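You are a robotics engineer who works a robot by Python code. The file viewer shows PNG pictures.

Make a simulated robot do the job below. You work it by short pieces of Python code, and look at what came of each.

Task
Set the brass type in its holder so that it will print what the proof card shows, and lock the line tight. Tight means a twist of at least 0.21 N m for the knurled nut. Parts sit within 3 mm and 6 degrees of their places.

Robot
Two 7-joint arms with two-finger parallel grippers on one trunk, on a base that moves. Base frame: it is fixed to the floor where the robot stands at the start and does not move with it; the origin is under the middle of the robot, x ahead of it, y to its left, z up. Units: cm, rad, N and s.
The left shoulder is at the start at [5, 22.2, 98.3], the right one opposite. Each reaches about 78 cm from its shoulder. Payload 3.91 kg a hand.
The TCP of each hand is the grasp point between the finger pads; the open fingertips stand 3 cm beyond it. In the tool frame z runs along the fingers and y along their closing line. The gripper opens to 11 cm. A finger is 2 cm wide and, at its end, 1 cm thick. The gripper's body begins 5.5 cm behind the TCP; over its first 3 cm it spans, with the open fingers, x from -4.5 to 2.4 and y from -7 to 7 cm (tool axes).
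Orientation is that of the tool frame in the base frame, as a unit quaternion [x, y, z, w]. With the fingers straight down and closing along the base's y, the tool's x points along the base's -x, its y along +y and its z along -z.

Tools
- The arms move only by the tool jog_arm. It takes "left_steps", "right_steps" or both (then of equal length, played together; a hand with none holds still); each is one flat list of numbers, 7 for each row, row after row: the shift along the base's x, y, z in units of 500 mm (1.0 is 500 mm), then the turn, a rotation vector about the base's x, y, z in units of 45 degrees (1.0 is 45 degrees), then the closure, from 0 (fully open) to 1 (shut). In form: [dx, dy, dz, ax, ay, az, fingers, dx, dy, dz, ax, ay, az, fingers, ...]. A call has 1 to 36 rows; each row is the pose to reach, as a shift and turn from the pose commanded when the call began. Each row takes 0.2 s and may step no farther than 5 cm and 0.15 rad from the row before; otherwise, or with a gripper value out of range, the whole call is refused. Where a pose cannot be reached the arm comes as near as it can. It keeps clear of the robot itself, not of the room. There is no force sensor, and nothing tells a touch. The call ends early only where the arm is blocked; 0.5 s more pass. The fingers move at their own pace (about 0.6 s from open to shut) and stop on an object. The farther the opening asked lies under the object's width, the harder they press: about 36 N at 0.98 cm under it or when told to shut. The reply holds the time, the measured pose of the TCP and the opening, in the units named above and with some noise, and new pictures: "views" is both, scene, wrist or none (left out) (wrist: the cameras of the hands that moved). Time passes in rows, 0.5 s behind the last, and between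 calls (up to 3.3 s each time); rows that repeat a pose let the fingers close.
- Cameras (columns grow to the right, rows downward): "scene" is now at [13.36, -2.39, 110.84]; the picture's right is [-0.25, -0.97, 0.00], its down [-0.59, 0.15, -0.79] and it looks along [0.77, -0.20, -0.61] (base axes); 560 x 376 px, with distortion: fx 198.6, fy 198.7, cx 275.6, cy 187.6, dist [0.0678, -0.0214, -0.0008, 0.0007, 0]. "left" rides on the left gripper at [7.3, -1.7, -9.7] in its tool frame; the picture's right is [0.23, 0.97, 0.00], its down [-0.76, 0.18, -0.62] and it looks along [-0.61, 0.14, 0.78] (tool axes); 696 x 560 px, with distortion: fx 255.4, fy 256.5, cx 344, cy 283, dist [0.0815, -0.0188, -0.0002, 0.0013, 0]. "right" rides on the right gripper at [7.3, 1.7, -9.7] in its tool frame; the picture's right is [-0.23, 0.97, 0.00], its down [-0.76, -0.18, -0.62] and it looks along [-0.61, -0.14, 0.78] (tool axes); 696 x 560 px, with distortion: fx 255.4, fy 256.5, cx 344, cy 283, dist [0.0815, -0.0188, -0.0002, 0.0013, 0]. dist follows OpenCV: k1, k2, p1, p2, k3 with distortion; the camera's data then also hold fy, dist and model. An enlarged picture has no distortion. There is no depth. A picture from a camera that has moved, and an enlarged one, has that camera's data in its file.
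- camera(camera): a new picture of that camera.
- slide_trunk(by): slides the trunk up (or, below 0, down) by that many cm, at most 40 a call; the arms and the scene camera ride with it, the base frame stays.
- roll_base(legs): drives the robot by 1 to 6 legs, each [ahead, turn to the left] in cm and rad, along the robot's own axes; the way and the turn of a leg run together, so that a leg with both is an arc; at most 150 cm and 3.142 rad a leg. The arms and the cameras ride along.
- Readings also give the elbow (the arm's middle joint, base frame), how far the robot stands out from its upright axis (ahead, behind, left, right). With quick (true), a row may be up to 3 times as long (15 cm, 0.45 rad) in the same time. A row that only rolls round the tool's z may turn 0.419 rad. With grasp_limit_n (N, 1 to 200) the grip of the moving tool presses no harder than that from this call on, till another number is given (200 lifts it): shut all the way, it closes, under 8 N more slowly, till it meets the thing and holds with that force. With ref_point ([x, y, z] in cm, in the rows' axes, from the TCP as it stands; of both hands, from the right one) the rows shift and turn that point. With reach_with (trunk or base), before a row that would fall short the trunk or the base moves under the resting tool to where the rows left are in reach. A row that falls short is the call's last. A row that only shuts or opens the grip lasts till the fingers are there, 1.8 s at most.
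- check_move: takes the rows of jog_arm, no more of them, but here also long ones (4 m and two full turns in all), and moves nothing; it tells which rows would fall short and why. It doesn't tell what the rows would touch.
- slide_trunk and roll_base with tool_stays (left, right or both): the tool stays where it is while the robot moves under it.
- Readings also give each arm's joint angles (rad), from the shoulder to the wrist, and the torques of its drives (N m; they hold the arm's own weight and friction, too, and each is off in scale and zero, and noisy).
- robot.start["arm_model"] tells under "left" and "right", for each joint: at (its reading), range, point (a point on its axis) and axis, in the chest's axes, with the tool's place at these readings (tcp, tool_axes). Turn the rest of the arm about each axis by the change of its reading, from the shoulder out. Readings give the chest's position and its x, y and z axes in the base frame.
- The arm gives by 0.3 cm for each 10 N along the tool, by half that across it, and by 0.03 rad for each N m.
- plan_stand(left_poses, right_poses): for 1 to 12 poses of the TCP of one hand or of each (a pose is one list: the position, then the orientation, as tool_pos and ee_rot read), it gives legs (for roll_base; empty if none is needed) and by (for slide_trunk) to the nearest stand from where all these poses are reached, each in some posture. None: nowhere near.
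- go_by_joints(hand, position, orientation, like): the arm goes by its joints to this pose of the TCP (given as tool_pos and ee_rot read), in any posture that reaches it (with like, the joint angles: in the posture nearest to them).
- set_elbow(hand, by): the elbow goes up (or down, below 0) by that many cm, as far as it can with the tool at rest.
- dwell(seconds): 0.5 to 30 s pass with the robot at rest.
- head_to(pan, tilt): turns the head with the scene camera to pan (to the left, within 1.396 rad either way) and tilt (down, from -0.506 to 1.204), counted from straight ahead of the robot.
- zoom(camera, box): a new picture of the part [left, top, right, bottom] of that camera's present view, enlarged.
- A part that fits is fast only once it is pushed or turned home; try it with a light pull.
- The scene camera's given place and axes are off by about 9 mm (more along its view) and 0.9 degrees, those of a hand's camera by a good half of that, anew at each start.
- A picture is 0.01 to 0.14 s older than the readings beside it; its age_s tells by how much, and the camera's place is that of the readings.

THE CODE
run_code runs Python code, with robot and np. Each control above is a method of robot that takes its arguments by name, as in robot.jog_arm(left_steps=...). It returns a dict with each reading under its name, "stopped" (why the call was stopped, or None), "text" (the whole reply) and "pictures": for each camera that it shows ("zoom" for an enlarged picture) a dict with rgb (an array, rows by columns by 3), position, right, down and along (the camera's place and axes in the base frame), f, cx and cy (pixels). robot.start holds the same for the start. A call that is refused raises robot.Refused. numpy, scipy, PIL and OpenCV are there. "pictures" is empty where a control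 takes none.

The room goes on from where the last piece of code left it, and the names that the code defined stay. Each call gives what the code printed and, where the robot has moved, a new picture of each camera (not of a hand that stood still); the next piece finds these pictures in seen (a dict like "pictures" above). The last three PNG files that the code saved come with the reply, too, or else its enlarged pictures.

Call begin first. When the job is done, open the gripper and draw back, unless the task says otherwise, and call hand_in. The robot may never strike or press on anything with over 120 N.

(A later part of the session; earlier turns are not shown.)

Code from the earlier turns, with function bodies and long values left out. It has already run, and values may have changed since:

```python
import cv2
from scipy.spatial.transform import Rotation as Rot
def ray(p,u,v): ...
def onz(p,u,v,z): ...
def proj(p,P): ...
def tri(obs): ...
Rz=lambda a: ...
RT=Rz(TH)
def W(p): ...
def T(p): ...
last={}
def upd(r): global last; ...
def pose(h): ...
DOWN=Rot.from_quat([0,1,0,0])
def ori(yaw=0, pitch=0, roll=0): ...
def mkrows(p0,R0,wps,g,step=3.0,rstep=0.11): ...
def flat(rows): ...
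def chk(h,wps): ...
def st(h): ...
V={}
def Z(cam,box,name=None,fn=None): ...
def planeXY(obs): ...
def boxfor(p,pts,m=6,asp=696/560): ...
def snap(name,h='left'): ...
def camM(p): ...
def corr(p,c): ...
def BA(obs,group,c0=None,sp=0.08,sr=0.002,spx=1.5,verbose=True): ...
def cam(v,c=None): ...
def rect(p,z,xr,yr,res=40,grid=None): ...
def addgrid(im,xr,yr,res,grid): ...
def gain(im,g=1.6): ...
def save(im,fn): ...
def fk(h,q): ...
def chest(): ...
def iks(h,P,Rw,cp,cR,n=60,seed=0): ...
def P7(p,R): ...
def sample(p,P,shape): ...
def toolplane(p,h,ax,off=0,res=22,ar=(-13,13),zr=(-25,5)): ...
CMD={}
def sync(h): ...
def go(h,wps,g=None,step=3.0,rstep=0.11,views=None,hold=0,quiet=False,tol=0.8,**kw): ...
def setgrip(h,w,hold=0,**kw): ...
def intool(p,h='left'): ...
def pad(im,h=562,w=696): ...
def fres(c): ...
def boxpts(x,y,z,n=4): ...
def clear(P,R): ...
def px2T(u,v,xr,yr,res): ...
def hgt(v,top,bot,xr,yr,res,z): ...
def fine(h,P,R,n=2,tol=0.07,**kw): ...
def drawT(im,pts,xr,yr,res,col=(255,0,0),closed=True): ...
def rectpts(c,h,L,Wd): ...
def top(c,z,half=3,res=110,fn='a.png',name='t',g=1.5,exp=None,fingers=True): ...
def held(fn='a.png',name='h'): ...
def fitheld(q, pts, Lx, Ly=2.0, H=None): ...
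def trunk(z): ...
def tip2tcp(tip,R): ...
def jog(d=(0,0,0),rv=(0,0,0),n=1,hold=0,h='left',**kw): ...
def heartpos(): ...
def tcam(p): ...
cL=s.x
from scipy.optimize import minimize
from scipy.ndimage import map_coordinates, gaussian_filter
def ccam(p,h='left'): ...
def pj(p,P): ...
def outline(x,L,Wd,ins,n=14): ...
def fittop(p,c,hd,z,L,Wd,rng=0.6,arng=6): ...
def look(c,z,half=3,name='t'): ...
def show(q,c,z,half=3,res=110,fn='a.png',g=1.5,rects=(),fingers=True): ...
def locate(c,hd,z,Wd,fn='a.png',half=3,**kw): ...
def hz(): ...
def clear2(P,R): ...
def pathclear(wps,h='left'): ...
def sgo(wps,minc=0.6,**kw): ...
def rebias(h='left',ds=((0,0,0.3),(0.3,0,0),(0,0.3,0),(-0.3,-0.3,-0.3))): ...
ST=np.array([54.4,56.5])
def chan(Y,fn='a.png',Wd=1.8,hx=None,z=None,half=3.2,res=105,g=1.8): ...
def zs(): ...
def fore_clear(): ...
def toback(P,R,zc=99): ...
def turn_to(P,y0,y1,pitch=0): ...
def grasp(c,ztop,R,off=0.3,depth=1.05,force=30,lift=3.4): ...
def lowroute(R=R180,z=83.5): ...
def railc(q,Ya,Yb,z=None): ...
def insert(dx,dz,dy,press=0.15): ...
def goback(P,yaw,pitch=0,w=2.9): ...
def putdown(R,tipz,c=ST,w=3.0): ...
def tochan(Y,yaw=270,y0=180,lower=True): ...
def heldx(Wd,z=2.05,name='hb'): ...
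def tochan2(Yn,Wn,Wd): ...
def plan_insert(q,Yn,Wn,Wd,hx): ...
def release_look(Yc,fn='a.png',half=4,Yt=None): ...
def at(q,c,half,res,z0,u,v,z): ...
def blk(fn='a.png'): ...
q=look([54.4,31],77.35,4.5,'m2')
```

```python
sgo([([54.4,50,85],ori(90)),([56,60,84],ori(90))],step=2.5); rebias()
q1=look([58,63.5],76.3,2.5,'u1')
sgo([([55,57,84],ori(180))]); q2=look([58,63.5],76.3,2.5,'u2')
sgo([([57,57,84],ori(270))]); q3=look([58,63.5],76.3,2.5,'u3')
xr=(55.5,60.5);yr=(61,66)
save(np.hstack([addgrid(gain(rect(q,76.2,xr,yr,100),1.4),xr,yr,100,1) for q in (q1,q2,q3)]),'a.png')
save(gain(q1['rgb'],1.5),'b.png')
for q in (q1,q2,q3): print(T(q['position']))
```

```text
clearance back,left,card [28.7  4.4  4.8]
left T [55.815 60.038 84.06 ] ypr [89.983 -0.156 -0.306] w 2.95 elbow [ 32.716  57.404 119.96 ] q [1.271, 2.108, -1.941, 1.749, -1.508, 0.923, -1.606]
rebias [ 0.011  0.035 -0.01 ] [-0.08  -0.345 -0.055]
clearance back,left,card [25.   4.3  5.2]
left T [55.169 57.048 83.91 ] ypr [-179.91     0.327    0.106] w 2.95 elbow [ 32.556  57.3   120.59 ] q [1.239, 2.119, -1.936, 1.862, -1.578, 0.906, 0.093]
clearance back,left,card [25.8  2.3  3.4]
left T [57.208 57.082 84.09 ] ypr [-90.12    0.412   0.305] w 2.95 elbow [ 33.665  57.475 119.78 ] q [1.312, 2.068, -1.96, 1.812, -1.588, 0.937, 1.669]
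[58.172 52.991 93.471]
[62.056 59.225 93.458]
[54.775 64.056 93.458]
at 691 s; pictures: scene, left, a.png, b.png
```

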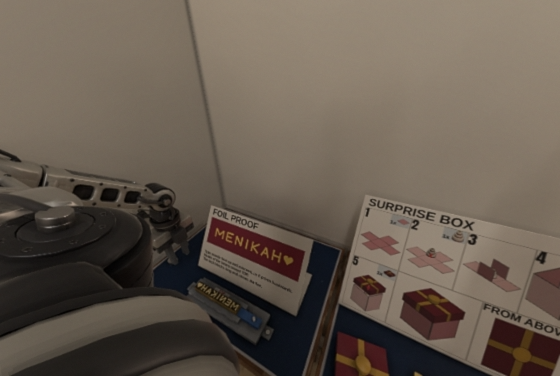

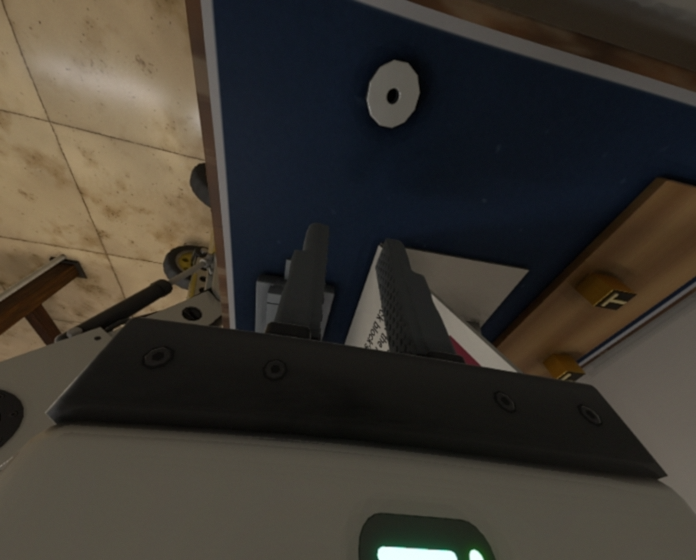

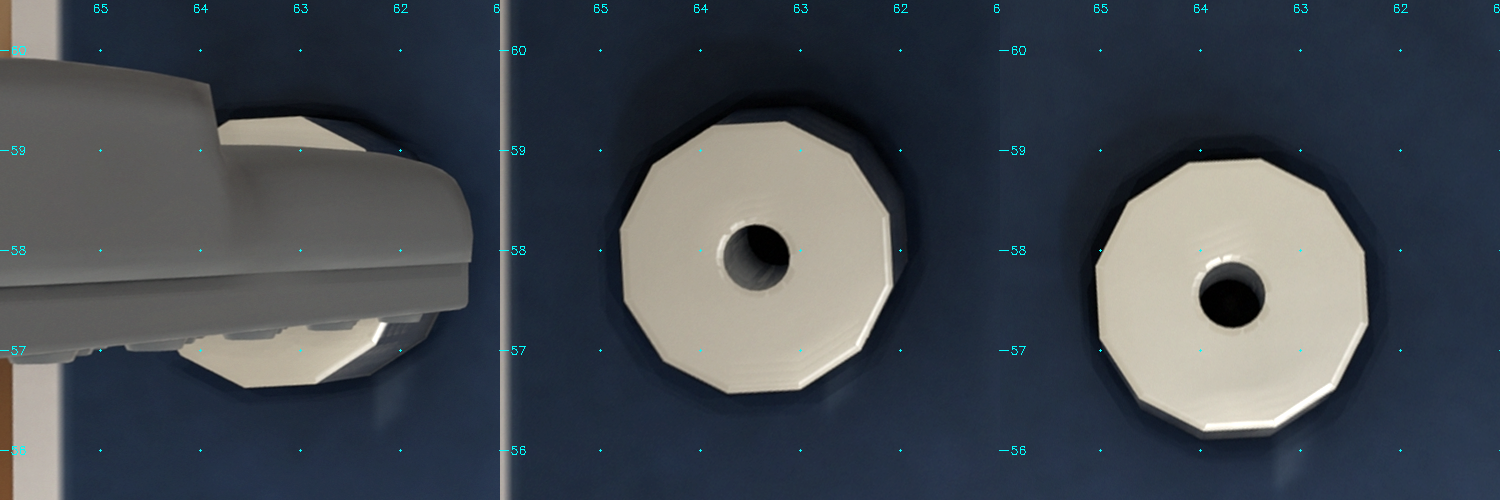

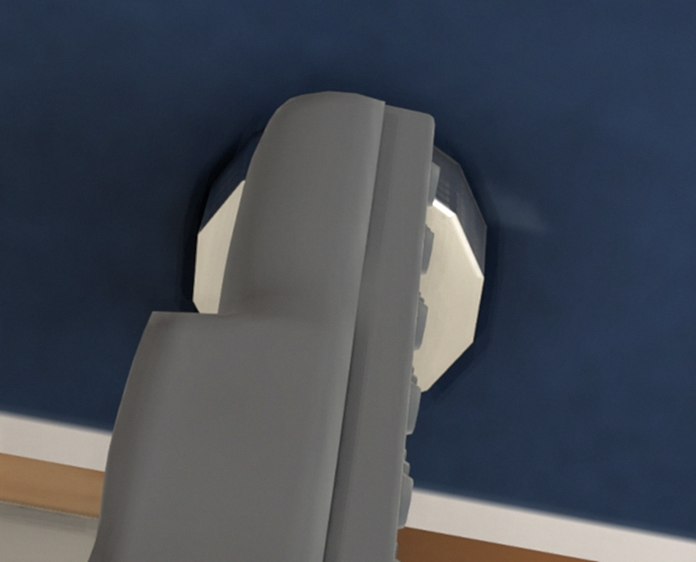

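```python
sgo([([56,56,84],ori(180)),([56,58,84],ori(92.4,8))])
setgrip('left',4.0)
Rn=ori(92.4,8); Pn=tip2tcp([57.75,63.55,75.35],Rn); print(clear2(Pn,Rn))
sgo([(Pn+[0,0,4],Rn)],step=2); rebias(ds=((0,0,0.3),(0.3,0,0),(0,-0.3,0),(-0.3,0.3,-0.3)))
def polyp(c,af,a0,n=12):
    r=af/2/np.cos(np.pi/n); return [np.array(c[:2])+r*np.array([np.cos(a),np.sin(a)]) for a in np.radians(a0)+np.pi/n+np.arange(n)*2*np.pi/n]
def fitnut(q,c,z,half=2.0,res=100):
    xr=(c[0]-half,c[0]+half); yr=(c[1]-half,c[1]+half)
    im=rect(q,z,xr,yr,res).astype(float); g=gaussian_filter(im[...,0],1.0)
    def sc(x):
        s=0
        A=np.radians(x[2])+np.arange(12)*np.pi/6; n=np.stack([np.cos(A),np.sin(A)],1); t=np.stack([-n[:,1],n[:,0]],1)
        P=np.array([x[:2]+n[i]*x[3]/2+t[i]*k for i in range(12) for k in np.linspace(-0.3,0.3,7)]); N=np.repeat(n,7,0)
        f=lambda Q: map_coordinates(g,[(xr[1]-Q[:,0])*res,(yr[1]-Q[:,1])*res],order=1,mode='nearest')
        return -np.clip(f(P-0.035*N)-f(P+0.035*N),-10,40).mean()
    best=min(((sc(np.array([c[0]+a,c[1]+b,an,2.68])),[c[0]+a,c[1]+b,an,2.68]) for a in np.arange(-.4,.41,.05) for b in np.arange(-.4,.41,.05) for an in range(0,30,6)),key=lambda a:a[0])
    r=minimize(sc,best[1],method='Nelder-Mead',options=dict(initial_simplex=np.array(best[1])+np.vstack([np.zeros(4),np.diag([.03,.03,3,.04])]),xatol=1e-3,fatol=1e-3))
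    print('nut',r.x,'score',round(-r.fun,1)); return r.x
def nutshow(c,z,fn='a.png',half=3.2):
    q=look(c,z,half); x=fitnut(q,c,z)
    im=show(q,c,z,half,res=100,fn=None,g=1.4); drawT(im,polyp(x,x[3],x[2]),(c[0]-half,c[0]+half),(c[1]-half,c[1]+half),100)
    save(np.hstack([im,pad(gain(q['rgb'],1.4),im.shape[0],696)]),fn); return x
xn=nutshow([57.8,63.55],76.0)
```

```text
clearance back,left,card [23.9  2.5  3.4]
left T [56.078 57.906 83.93 ] ypr [92.61   8.312 -0.049] w 2.95 elbow [ 34.144  57.292 121.26 ] q [1.133, 2.075, -1.862, 1.906, -1.763, 0.904, -1.232]
width 3.97
[26.8  2.7  4.8]
clearance back,left,card [26.8  2.7  4.8]
left T [57.862 63.279 82.29 ] ypr [92.344  8.111  0.079] w 3.97 elbow [ 36.754  57.679 120.46 ] q [1.145, 1.981, -1.918, 1.639, -1.6, 0.838, -1.459]
rebias [ 0.015  0.043 -0.018] [ 0.261  0.136 -0.041]
nut [57.9  63.58  6.    2.68] score 40.0
at 701 s; pictures: scene, left, a.png
```

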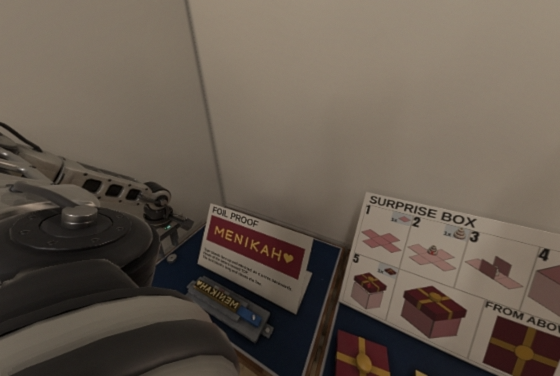

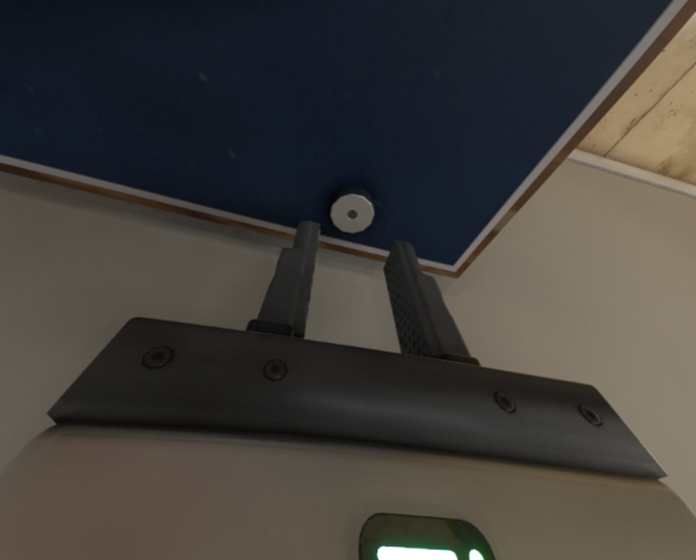

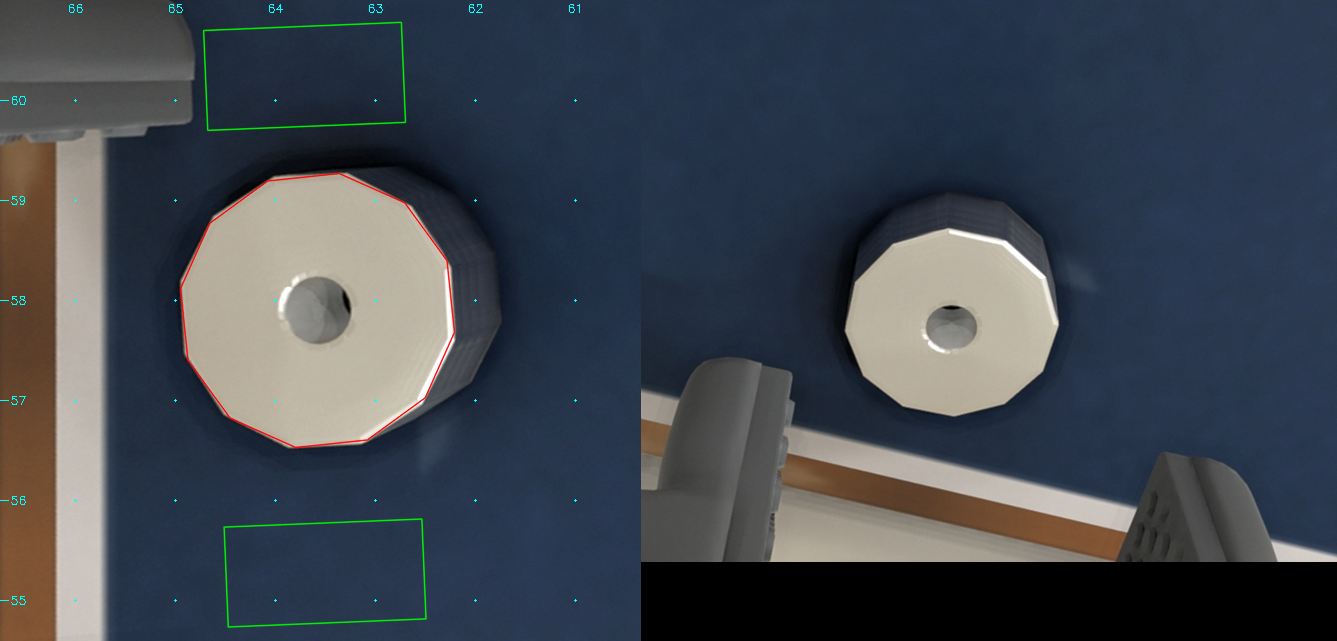

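```python
def fitnut(q,c,z,half=2.0,res=100):
    xr=(c[0]-half,c[0]+half); yr=(c[1]-half,c[1]+half)
    im=rect(q,z,xr,yr,res).astype(float); g=gaussian_filter(im[...,0],1.5)
    def sc(x):
        A=np.radians(x[2])+np.arange(12)*np.pi/6; n=np.stack([np.cos(A),np.sin(A)],1); t=np.stack([-n[:,1],n[:,0]],1)
        P=np.array([x[:2]+n[i]*x[3]/2+t[i]*k for i in range(12) for k in np.linspace(-0.32,0.32,7)]); N=np.repeat(n,7,0)
        f=lambda Q: map_coordinates(g,[(xr[1]-Q[:,0])*res,(yr[1]-Q[:,1])*res],order=1,mode='nearest')
        return -np.clip(f(P-0.02*N)-f(P+0.02*N),-10,200).mean()
    best=min(((sc(np.array([c[0]+a,c[1]+b,an,2.7])),[c[0]+a,c[1]+b,an,2.7]) for a in np.arange(-.4,.41,.04) for b in np.arange(-.4,.41,.04) for an in range(0,30,6)),key=lambda a:a[0])
    r=minimize(sc,best[1],method='Nelder-Mead',options=dict(initial_simplex=np.array(best[1])+np.vstack([np.zeros(4),np.diag([.03,.03,3,.04])]),xatol=1e-3,fatol=1e-3))
    print('nut',r.x,'score',round(-r.fun,1)); return r.x
xn=fitnut(V['tc'],[57.9,63.58],76.0)
Rn=ori(90+xn[2],8)
Pg=grasp(xn[:2],76.0,Rn,off=0,depth=0.7,force=30,lift=1.5)
sgo([(tip2tcp([ST[0],ST[1],76.8],ori(90,8)),ori(90,8))],step=1.5)
P=tip2tcp([ST[0],ST[1],75.3],ori(90,8))
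go('left',[(P+[0,0,0.4],ori(90,8)),(P,ori(90,8))],step=0.5); zs()
setgrip('left',3.8,hold=1); jog((0,0,3),n=2)
sgo([([ST[0],ST[1],81],ori(90))]); rebias()
xn=nutshow(ST,76.0,fn='b.png')
```

```text
nut [57.902 63.578  3.106  2.715] score 88.3
clearance back,left,card [26.6  2.6  5.5]
cmd [57.925 63.161 78.271] read [58.059 63.076 78.38 ] w 3.97 tau [0.92, 4.61, 4.28, -1.07, 0.05, -0.15, 0.01]
width 2.51
clearance back,left,card [26.6  2.6  4.5]
left T [58.062 63.19  79.87 ] ypr [92.961  7.851  0.044] w 2.51 elbow [ 38.193  57.451 119.26 ] q [1.23, 1.916, -2.065, 1.58, -1.611, 0.77, -1.435]
clearance back,left,card [26.6  2.6  3.4]
left T [54.399 56.032 79.74 ] ypr [90.336  7.793  0.122] w 2.51 elbow [ 36.587  57.57  120.78 ] q [1.173, 1.988, -2.065, 1.909, -1.913, 0.764, -1.1]
left T [54.527 56.162 78.31 ] ypr [89.82   7.793  0.157] w 2.51 elbow [ 37.773  57.331 120.22 ] q [1.169, 1.944, -2.107, 1.874, -1.927, 0.717, -1.079]
cmd [54.4   56.082 78.271] read [54.527 56.162 78.31 ] w 2.51 tau [0.49, 3.73, 4.34, 0.45, -0.07, -0.04, 0.11]
width 3.8
clearance back,left,card [30.3  7.9  4.1]
left T [54.474 56.234 80.96 ] ypr [90.085 -0.154 -0.05 ] w 3.8 elbow [ 34.936  57.545 121.14 ] q [1.173, 2.04, -2.025, 1.843, -1.6, 0.745, -1.421]
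rebias [ 0.134 -0.145 -0.005] [-0.09   0.014  0.162]
nut [54.6   56.264 20.17   2.709] score 101.6
at 712 s; pictures: scene, left, a.png, b.png
```

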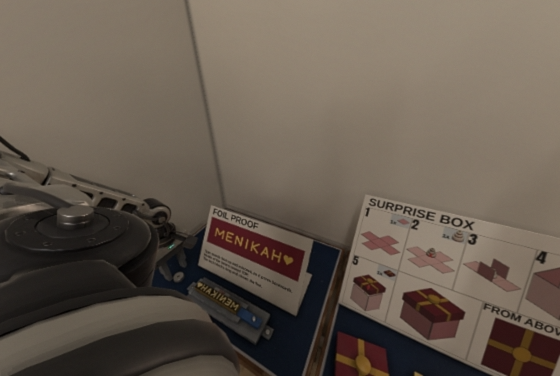

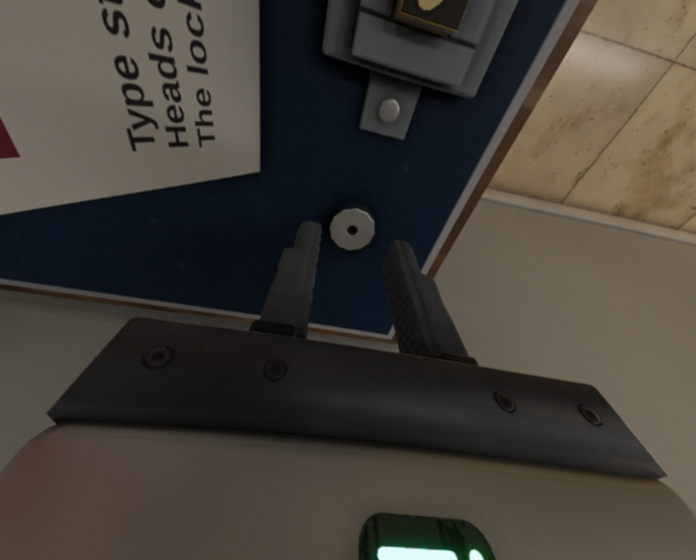

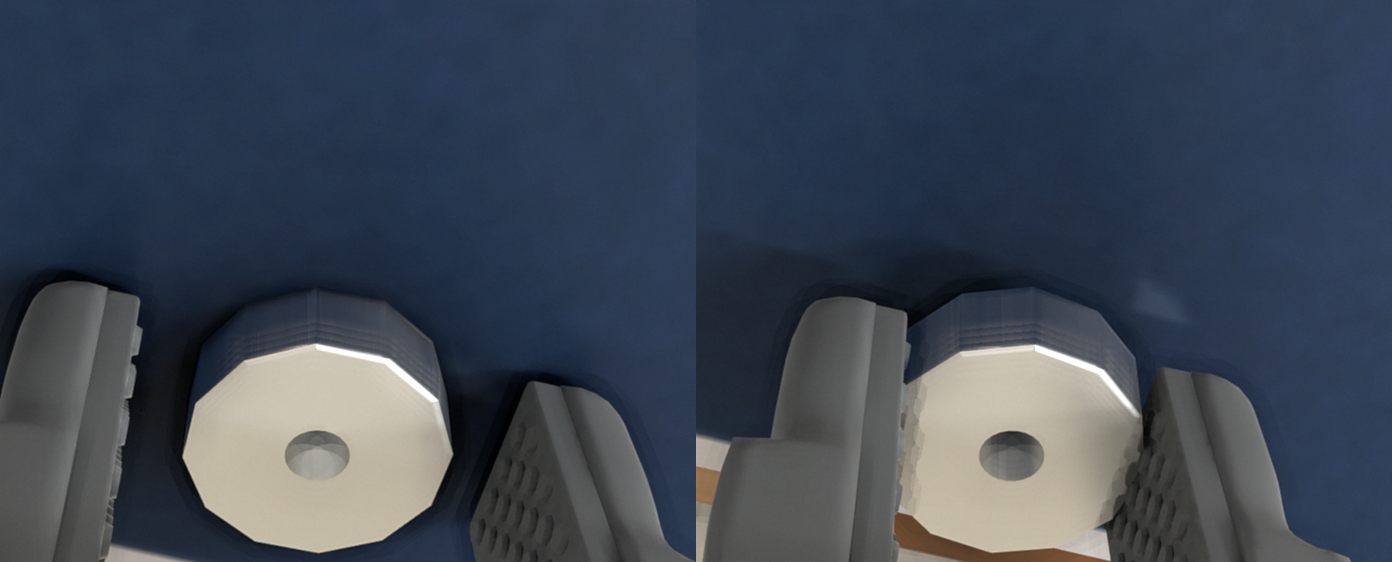

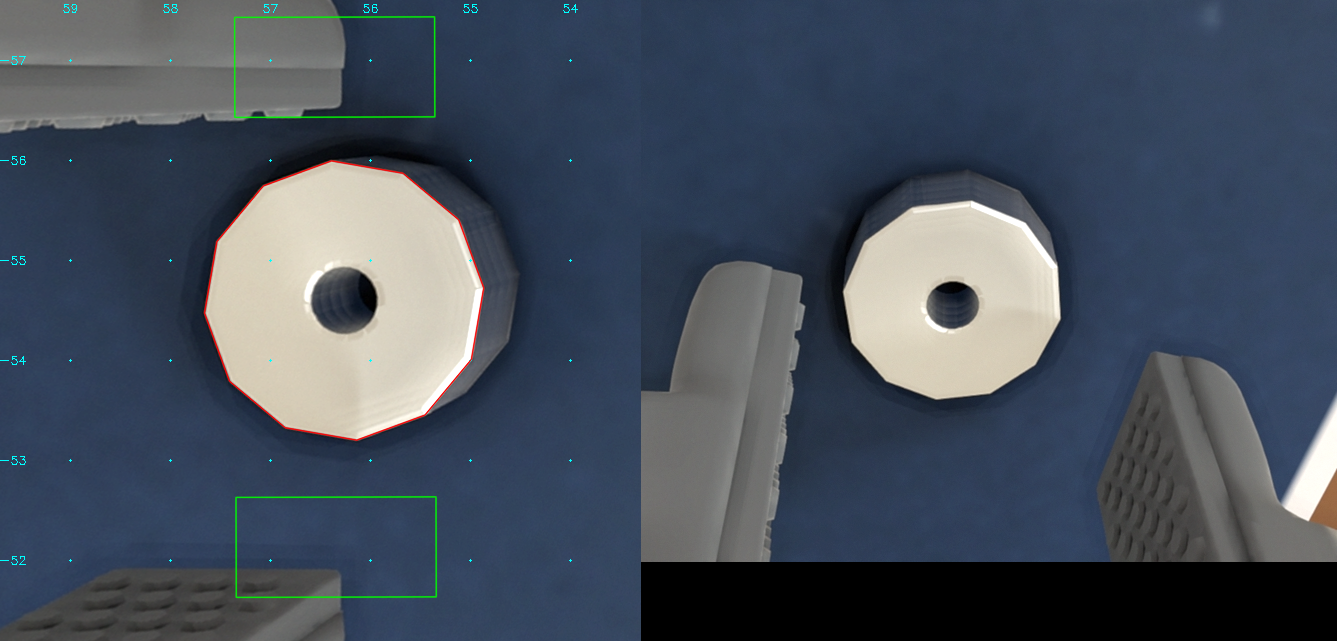

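```python
Pg=grasp(xn[:2],76.0,ori(90),off=0,depth=0.72,force=30,lift=4.5)
qt=corr(tcam(V['hb']),cL)
def nut_in_tool(name='hb',z=2.28,fn=None):
    qt=corr(tcam(V[name]),cL); a=np.arange(-1.8,1.8,0.005); XX,YY=np.meshgrid(-a,a,indexing='ij')
    im=sample(qt,np.stack([XX.ravel(),YY.ravel(),np.full(XX.size,z)],1),XX.shape)
    im=gain(im,1.2); cv2.circle(im,(360,360),66,(255,0,0),1,cv2.LINE_AA); cv2.circle(im,(360,360),280,(255,0,0),1,cv2.LINE_AA)
    if fn: save(im,fn)
    return im
nut_in_tool(fn='b.png')
sgo([([54.4,46,83.2],ori(90)),([54.4,33.5,83.2],ori(90)),([54.4,33,82.6],ori(90))],step=2); rebias()
q=look([54.4,29.5],78.1,2.5,'s1'); show(q,[54.4,29.5],78.1,2.5,res=130,g=1.5,fingers=False,fn='c.png'); print(T(q['position']),T(CMD['left'][0]))
```

```text
clearance back,left,card [30.1  8.   3.7]
cmd [54.6   56.264 78.28 ] read [54.632 56.374 78.26 ] w 3.8 tau [-0.06, 4.56, 4.42, 0.29, -0.03, -0.1, 0.09]
width 2.53
clearance back,left,card [30.1  8.1  2.9]
left T [54.546 56.323 82.82 ] ypr [89.727 -0.     0.   ] w 2.53 elbow [ 33.471  57.198 121.49 ] q [1.161, 2.094, -1.95, 1.885, -1.588, 0.812, -1.442]
clearance back,left,card [30.1  8.1  4.8]
left T [54.536 33.121 82.69 ] ypr [89.829 -0.     0.   ] w 2.53 elbow [ 45.198  55.802 116.58 ] q [1.141, 1.667, -1.888, 2.395, -2.138, 1.059, -0.325]
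rebias [0.049 0.181 0.058] [-0.077  0.039 -0.248]
[56.649 26.128 92.123] [54.449 33.181 82.657]
at 722 s; pictures: scene, left, a.png, b.png, c.png
```

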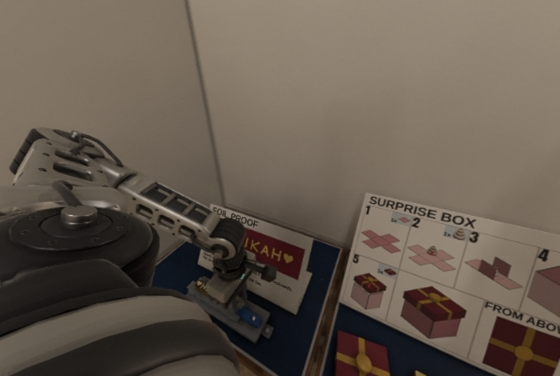

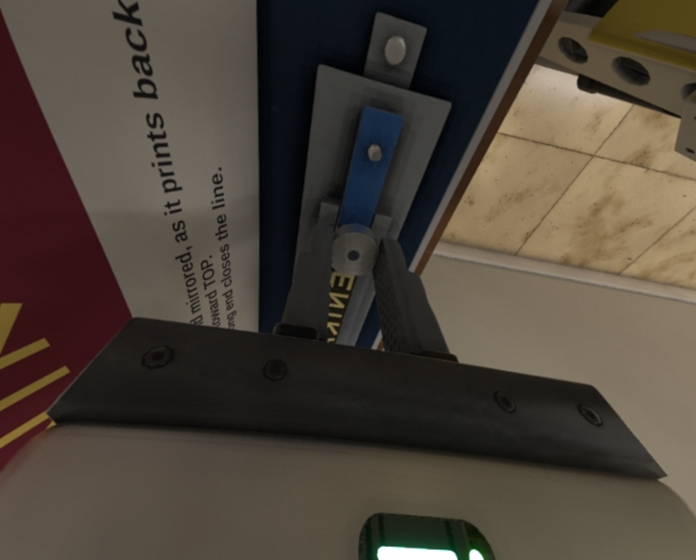

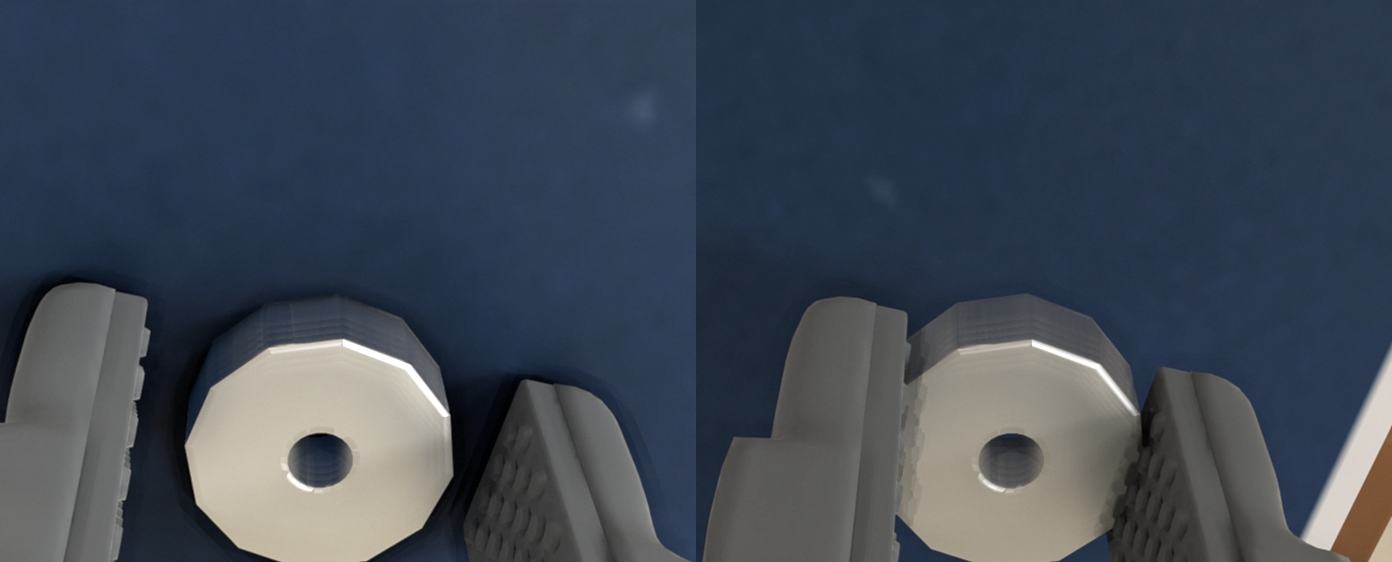

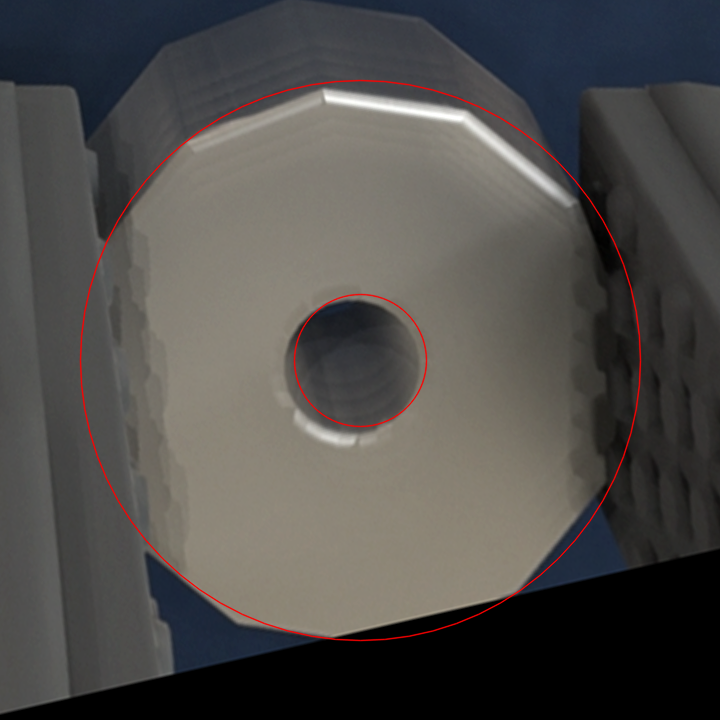

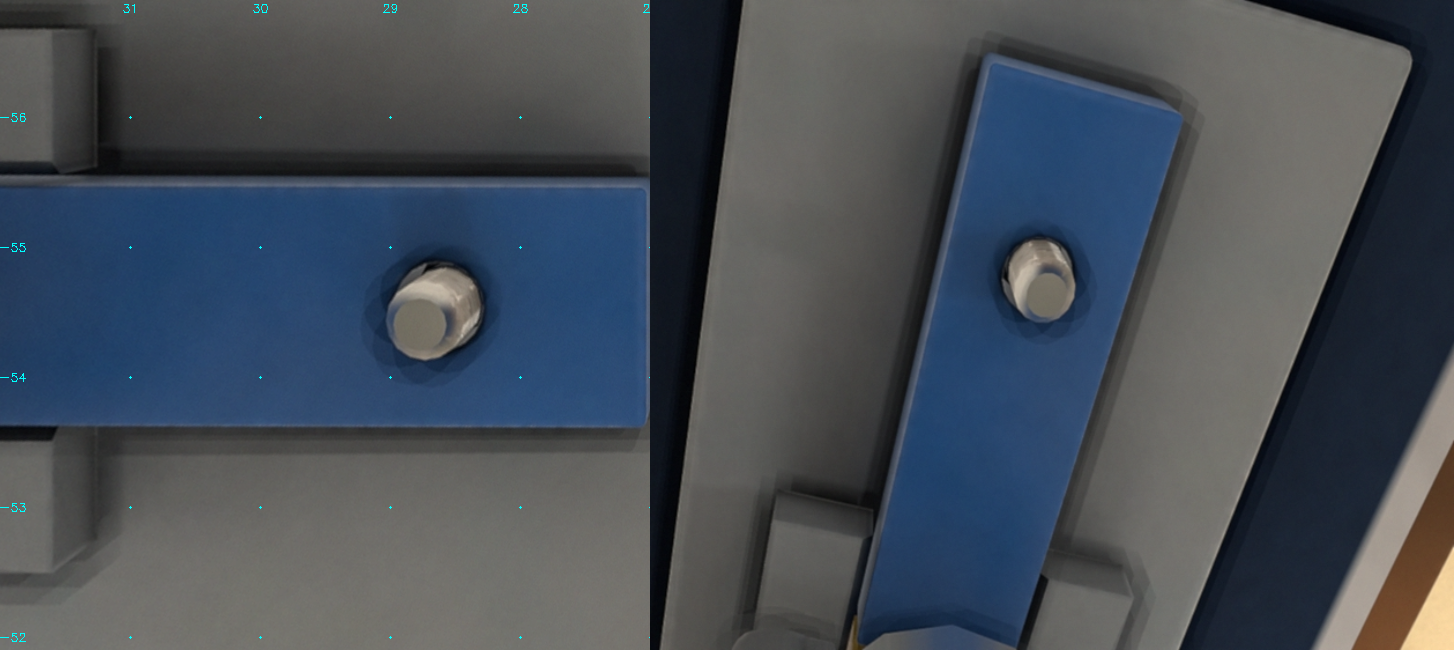

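```python
def jac(h,q):
    p,R,_=fk(h,q); J=np.zeros((6,7))
    for i in range(7):
        dq=np.array(q,float); dq[i]+=1e-4; p2,R2,_=fk(h,dq)
        J[:3,i]=(p2-p)/1e-4/100; J[3:,i]=Rot.from_matrix(R2@R.T).as_rotvec()/1e-4
    return J
def tau(n=3):
    return np.mean([upd(robot.dwell(seconds=0.5))['left_joint torques'] for i in range(n)],0)
def wrench(dt):
    J=jac('left',last['left_joint angles']); cp,cR=chest()
    w=np.linalg.lstsq(J.T,dt,rcond=None)[0]; return np.r_[T(cR@w[:3]),T(cR@w[3:])]
SC=np.array([54.37,28.74])
go('left',[([SC[0],SC[1],82.6],ori(90))],step=1.2)
go('left',[([SC[0],SC[1],81.7],ori(90))],step=0.4); t0=tau(); zs()
ims=[hz()]
for k in range(3):
    jog((0,0,-0.25)); t=tau(2); zs(); print('  wrench by arm',wrench(t-t0)); ims.append(hz())
save(gain(np.vstack([np.hstack(ims[:2]),np.hstack(ims[2:])]),1.3),'a.png')
```

```text
left T [54.191 28.693 82.72 ] ypr [90.341  0.052  0.102] w 2.53 elbow [ 49.399  54.119 114.43 ] q [1.136, 1.499, -1.859, 2.426, -2.173, 1.148, -0.124]
left T [54.174 28.632 81.63 ] ypr [90.341 -0.102  0.052] w 2.53 elbow [ 50.005  54.015 114.4  ] q [1.114, 1.477, -1.873, 2.4, -2.204, 1.124, -0.11]
cmd [54.37 28.74 81.7 ] read [54.166 28.626 81.66 ] w 2.53 tau [5.13, 2.84, 4.12, 3.27, 0.02, -0.1, 0.04]
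cmd [54.37 28.74 81.45] read [54.446 28.768 81.37 ] w 2.53 tau [5.26, 2.11, 4.21, 3.67, 0.11, -0.26, 0.06]
  wrench by arm [ 0.009 -3.954 -1.887  0.589  0.045  0.015]
cmd [54.37 28.74 81.2 ] read [54.387 28.662 81.19 ] w 2.53 tau [4.75, 1.66, 3.77, 4.26, 0.45, -0.45, 0.06]
  wrench by arm [-1.278 -4.962 -2.064  0.538  0.172  0.014]
cmd [54.37 28.74 80.95] read [54.389 28.676 80.92 ] w 2.53 tau [4.43, 1.45, 3.57, 4.76, 0.6, -0.64, 0.07]
  wrench by arm [-2.546 -5.287 -1.869  0.406  0.096  0.021]
at 730 s; pictures: scene, left, a.png
```

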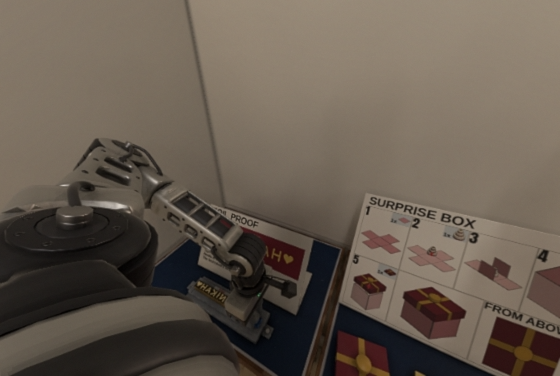

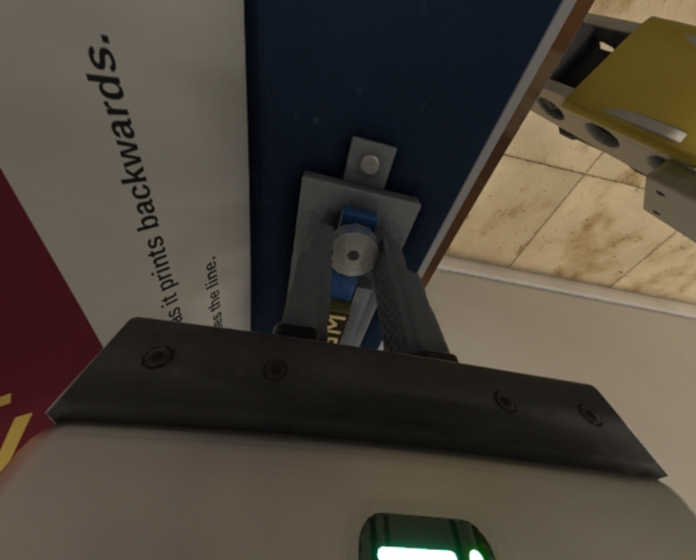

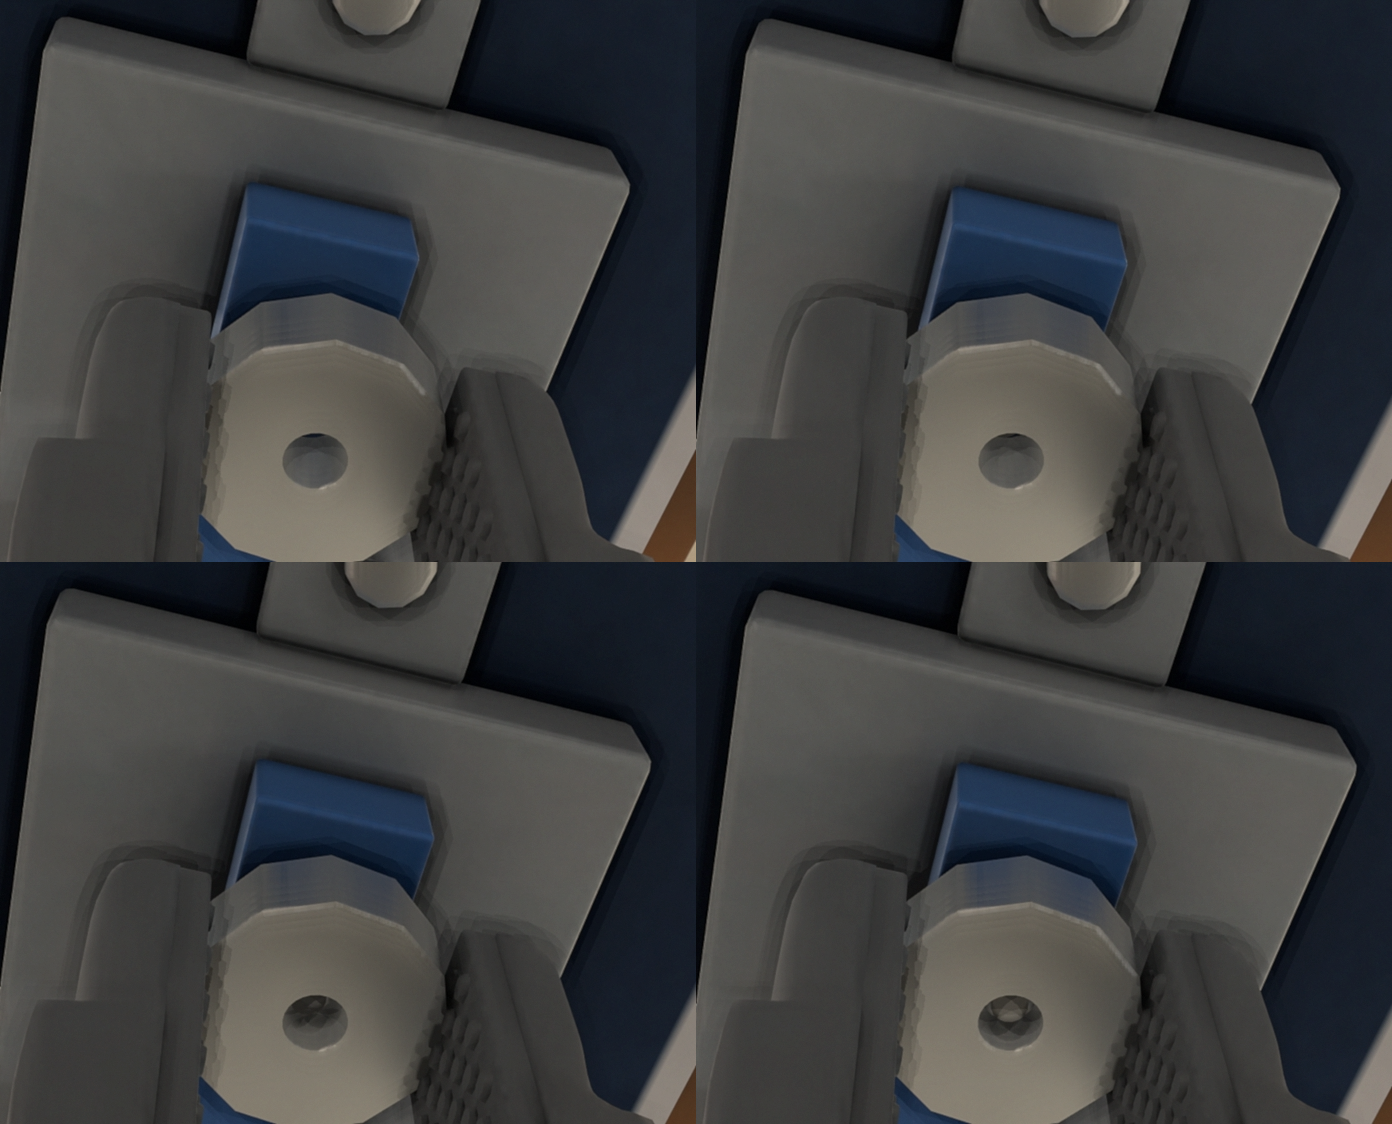

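```python
ims=[]
jog((0.05,0.03,0)); t=tau(2); zs(); print('  wrench by arm',wrench(t-t0)); ims.append(hz())
for k in range(3):
    jog((0,0,-0.12)); t=tau(2); zs(); w=wrench(t-t0); print('  wrench by arm',w); ims.append(hz())
    if w[2]<-8: break
while len(ims)<4: ims.append(ims[-1]*0)
save(gain(np.vstack([np.hstack(ims[:2]),np.hstack(ims[2:])]),1.3),'a.png')
```

```text
cmd [54.42 28.77 80.95] read [54.389 28.676 80.92 ] w 2.53 tau [4.75, 0.81, 3.81, 5.13, 0.68, -1.01, 0.07]
  wrench by arm [-2.641 -7.469 -2.242  0.478  0.041  0.047]
cmd [54.42 28.77 80.83] read [54.389 28.676 80.92 ] w 2.53 tau [4.42, 1.51, 3.39, 3.93, 0.43, -0.56, 0.05]
  wrench by arm [-1.258 -4.705 -4.441  0.364  0.165  0.001]
cmd [54.42 28.77 80.71] read [54.389 28.676 80.92 ] w 2.53 tau [4.03, 1.37, 3.09, 3.72, 0.42, -0.7, 0.04]
  wrench by arm [-1.402 -4.561 -6.767  0.211  0.084 -0.002]
cmd [54.42 28.77 80.59] read [54.389 28.676 80.92 ] w 2.53 tau [3.67, 1.22, 2.75, 3.34, 0.35, -0.84, 0.07]
  wrench by arm [-1.302 -4.636 -9.446  0.1    0.072 -0.009]
at 735 s; pictures: scene, a.png
```

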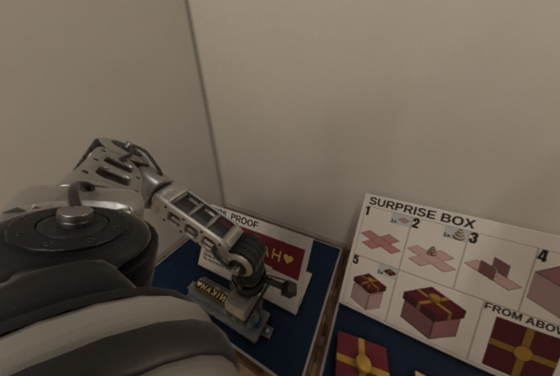

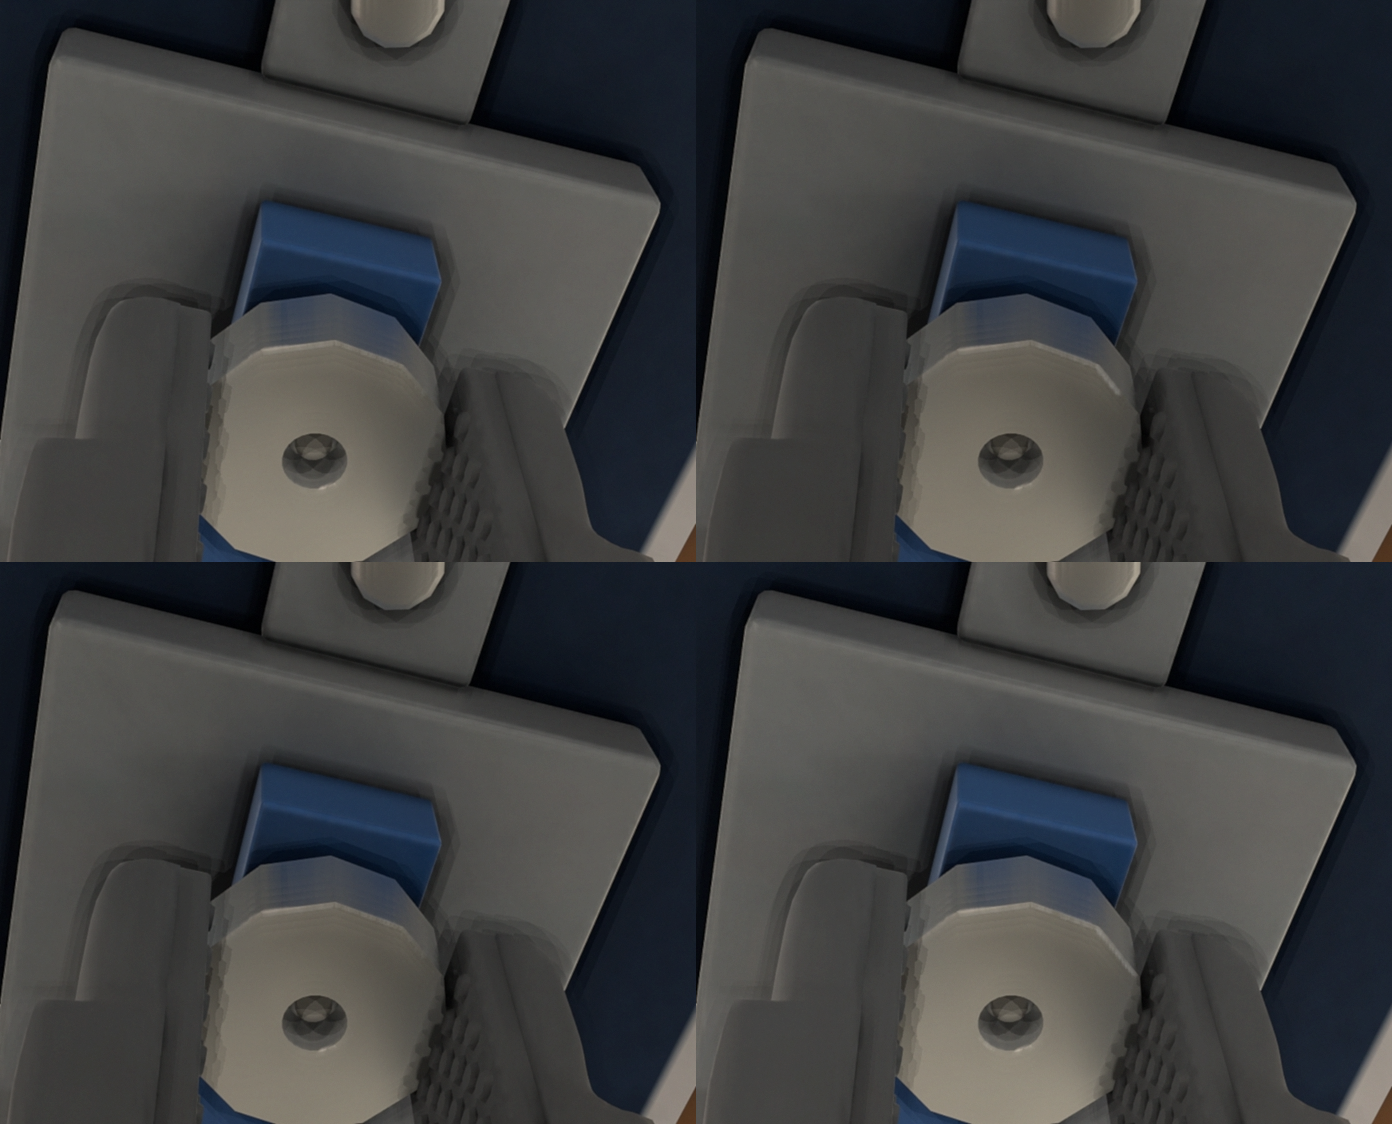

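```python
def yaw(): return (RT.inv()*CMD['left'][1]*DOWN.inv()).as_euler('ZYX',degrees=True)[0]
def twist(deg,dz=0,step=10,**kw):
    n=max(1,int(np.ceil(abs(deg)/step)))
    r=jog((0,0,dz),(0,0,deg),n=n,**kw)
    p,R=pose('left'); lag=np.degrees((R*CMD['left'][1].inv()).as_rotvec()[2])
    print('yaw %.0f lag %.2f  z cmd %.2f read %s w %.2f q7 %.2f tau %s'%(yaw(),lag,T(CMD['left'][0])[2],np.round(T(p),2),last['left_gripper_width'],last['left_joint angles'][6],last['left_joint torques']))
    if 'short' in r['text'] or r.get('stopped'): print(r['text'][-600:]); raise RuntimeError('short')
    return last['left_joint torques'][6]
jog((-0.03,0,0.1))
for k in range(7):
    t7=twist(-20)
    if t7<-0.3: break
save(gain(hz(),1.4),'a.png')
```

```text
yaw 70 lag 0.28  z cmd 80.69 read [54.36 28.68 80.9 ] w 2.53 q7 -0.44 tau [3.94, 1.4, 2.9, 3.23, 0.26, -0.85, 0.04]
yaw 50 lag 0.23  z cmd 80.69 read [54.33 28.69 80.89] w 2.53 q7 -0.79 tau [4.24, 0.8, 3.49, 2.92, -0.08, -0.98, 0.0]
yaw 30 lag 0.37  z cmd 80.69 read [54.4  28.73 81.05] w 2.53 q7 -1.14 tau [5.15, -0.05, 4.03, 2.87, 0.0, -1.42, 0.0]
yaw 10 lag 0.33  z cmd 80.69 read [54.38 28.76 81.03] w 2.53 q7 -1.49 tau [5.05, 0.5, 4.06, 3.05, -0.28, -1.41, 0.06]
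yaw -10 lag 0.08  z cmd 80.69 read [54.28 28.82 80.88] w 2.53 q7 -1.84 tau [4.24, 1.15, 3.76, 3.16, -0.07, -1.18, 0.0]
yaw -30 lag 0.22  z cmd 80.69 read [54.3  28.86 80.87] w 2.53 q7 -2.18 tau [3.82, 0.01, 2.89, 3.64, 0.49, -0.91, -0.02]
yaw -50 lag 0.19  z cmd 80.69 read [54.45 29.04 80.93] w 2.53 q7 -2.53 tau [4.53, 0.78, 3.68, 3.06, -0.07, -0.6, 0.01]
at 741 s; pictures: scene, left, a.png
```

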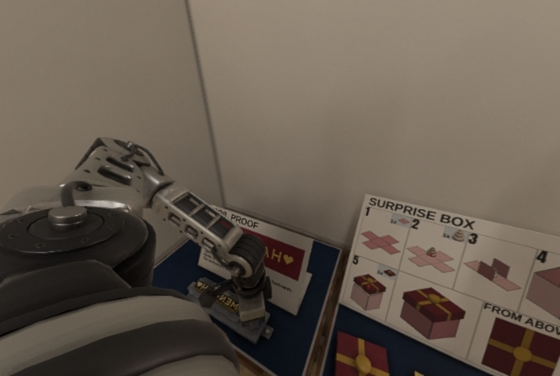

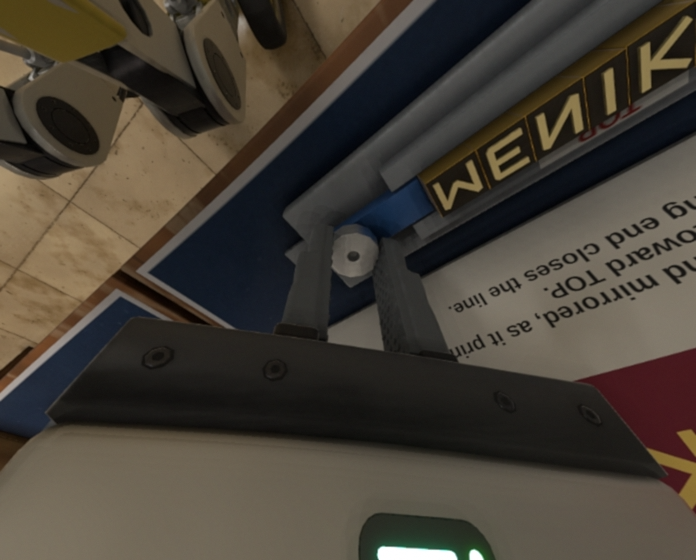

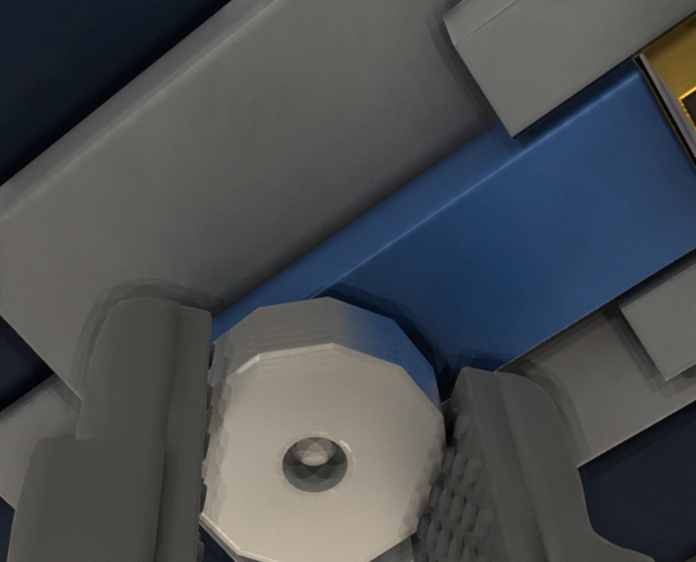

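```python
import inspect
st('left')
print(CMD['left'])
print({k:v for k,v in last.items() if k not in('pictures','text')})
```

```text
left T [54.447 29.04  80.93 ] ypr [-49.806  -0.156   0.168] w 2.53 elbow [ 50.495  53.494 114.43 ] q [1.223, 1.45, -2.028, 2.367, -2.232, 1.082, -2.534]
(array([60.916, -8.675, 80.69 ]), Rotation.from_matrix(array([[-0.07 ,  0.998,  0.   ],
                            [ 0.998,  0.07 ,  0.   ],
                            [ 0.   ,  0.   , -1.   ]])))
{'stopped': None, 't': 741.2, 'left_tool_pos': [61.12, -8.49, 80.93], 'left_ee_rot': [0.681, 0.733, 0.002, 0.0], 'left_gripper_width': 2.53, 'left_joint angles': [1.223, 1.45, -2.028, 2.367, -2.232, 1.082, -2.534], 'left_joint torques': [4.53, 0.78, 3.68, 3.06, -0.07, -0.6, 0.01], 'left_elbow': [72.29, 13.62, 114.43], 'right_tool_pos': [30.1, -45.73, 120.61], 'right_ee_rot': [0.483, 0.876, 0.0, 0.001], 'right_gripper_width': 10.99, 'right_joint angles': [1.955, 0.691, -1.281, 1.794, -1.127, 2.0, -1.895], 'right_joint torques': [10.61, -0.98, 4.45, -1.29, -0.02, 0.09, -0.02], 'right_elbow': [4.39, -50.09, 126.78], 'trunk travel left (down, up)': [-41.2, 7.0], 'robot x, y, heading': [23.52, -6.02, -1.002], 'stands out': [41.6, 29.3, 58.0, 46.5], 'chest position': [23.37, -5.79, 117.15], 'chest axes': [[0.5353, -0.8447, 0.0004], [0.8447, 0.5353, 0.0001], [-0.0002, 0.0003, 1.0]], 'head pan, tilt': [0.852, 0.548], "left joints allow a turn about the tool's z of": [0.524, -5.585], 'left hand out of reach, approached as far as the arm can': 'row 4 (row 4: the arm is stretched; short by 1.7 cm and 0.017 rad)', 'stopped in leg 2': "the robot was blocked (the scanner: something stands in the base's way); the commanded pose is now the measured one", 'stopped in leg 1': "the robot was blocked (the scanner: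 something stands in the base's way); the commanded pose is now the measured one"}
at 741 s; pictures: none, as the robot has not moved
```

```python
r=robot.camera(camera='left'); save(r['pictures']['left']['rgb'],'a.png')
save(hz(),'b.png')
r=robot.camera(camera='scene'); save(r['pictures']['scene']['rgb'],'c.png')
for i in range(3):
    tau(1); zs()
```

```text
cmd [54.39 28.77 80.69] read [54.447 29.04  80.93 ] w 2.53 tau [4.63, 0.7, 3.63, 2.96, 0.06, -0.66, 0.04]
cmd [54.39 28.77 80.69] read [54.447 29.04  80.93 ] w 2.53 tau [4.52, 0.59, 3.58, 2.92, 0.03, -0.64, 0.05]
cmd [54.39 28.77 80.69] read [54.447 29.04  80.93 ] w 2.53 tau [4.78, 0.85, 3.71, 2.98, 0.04, -0.66, 0.04]
at 743 s; pictures: scene, a.png, b.png, c.png
```

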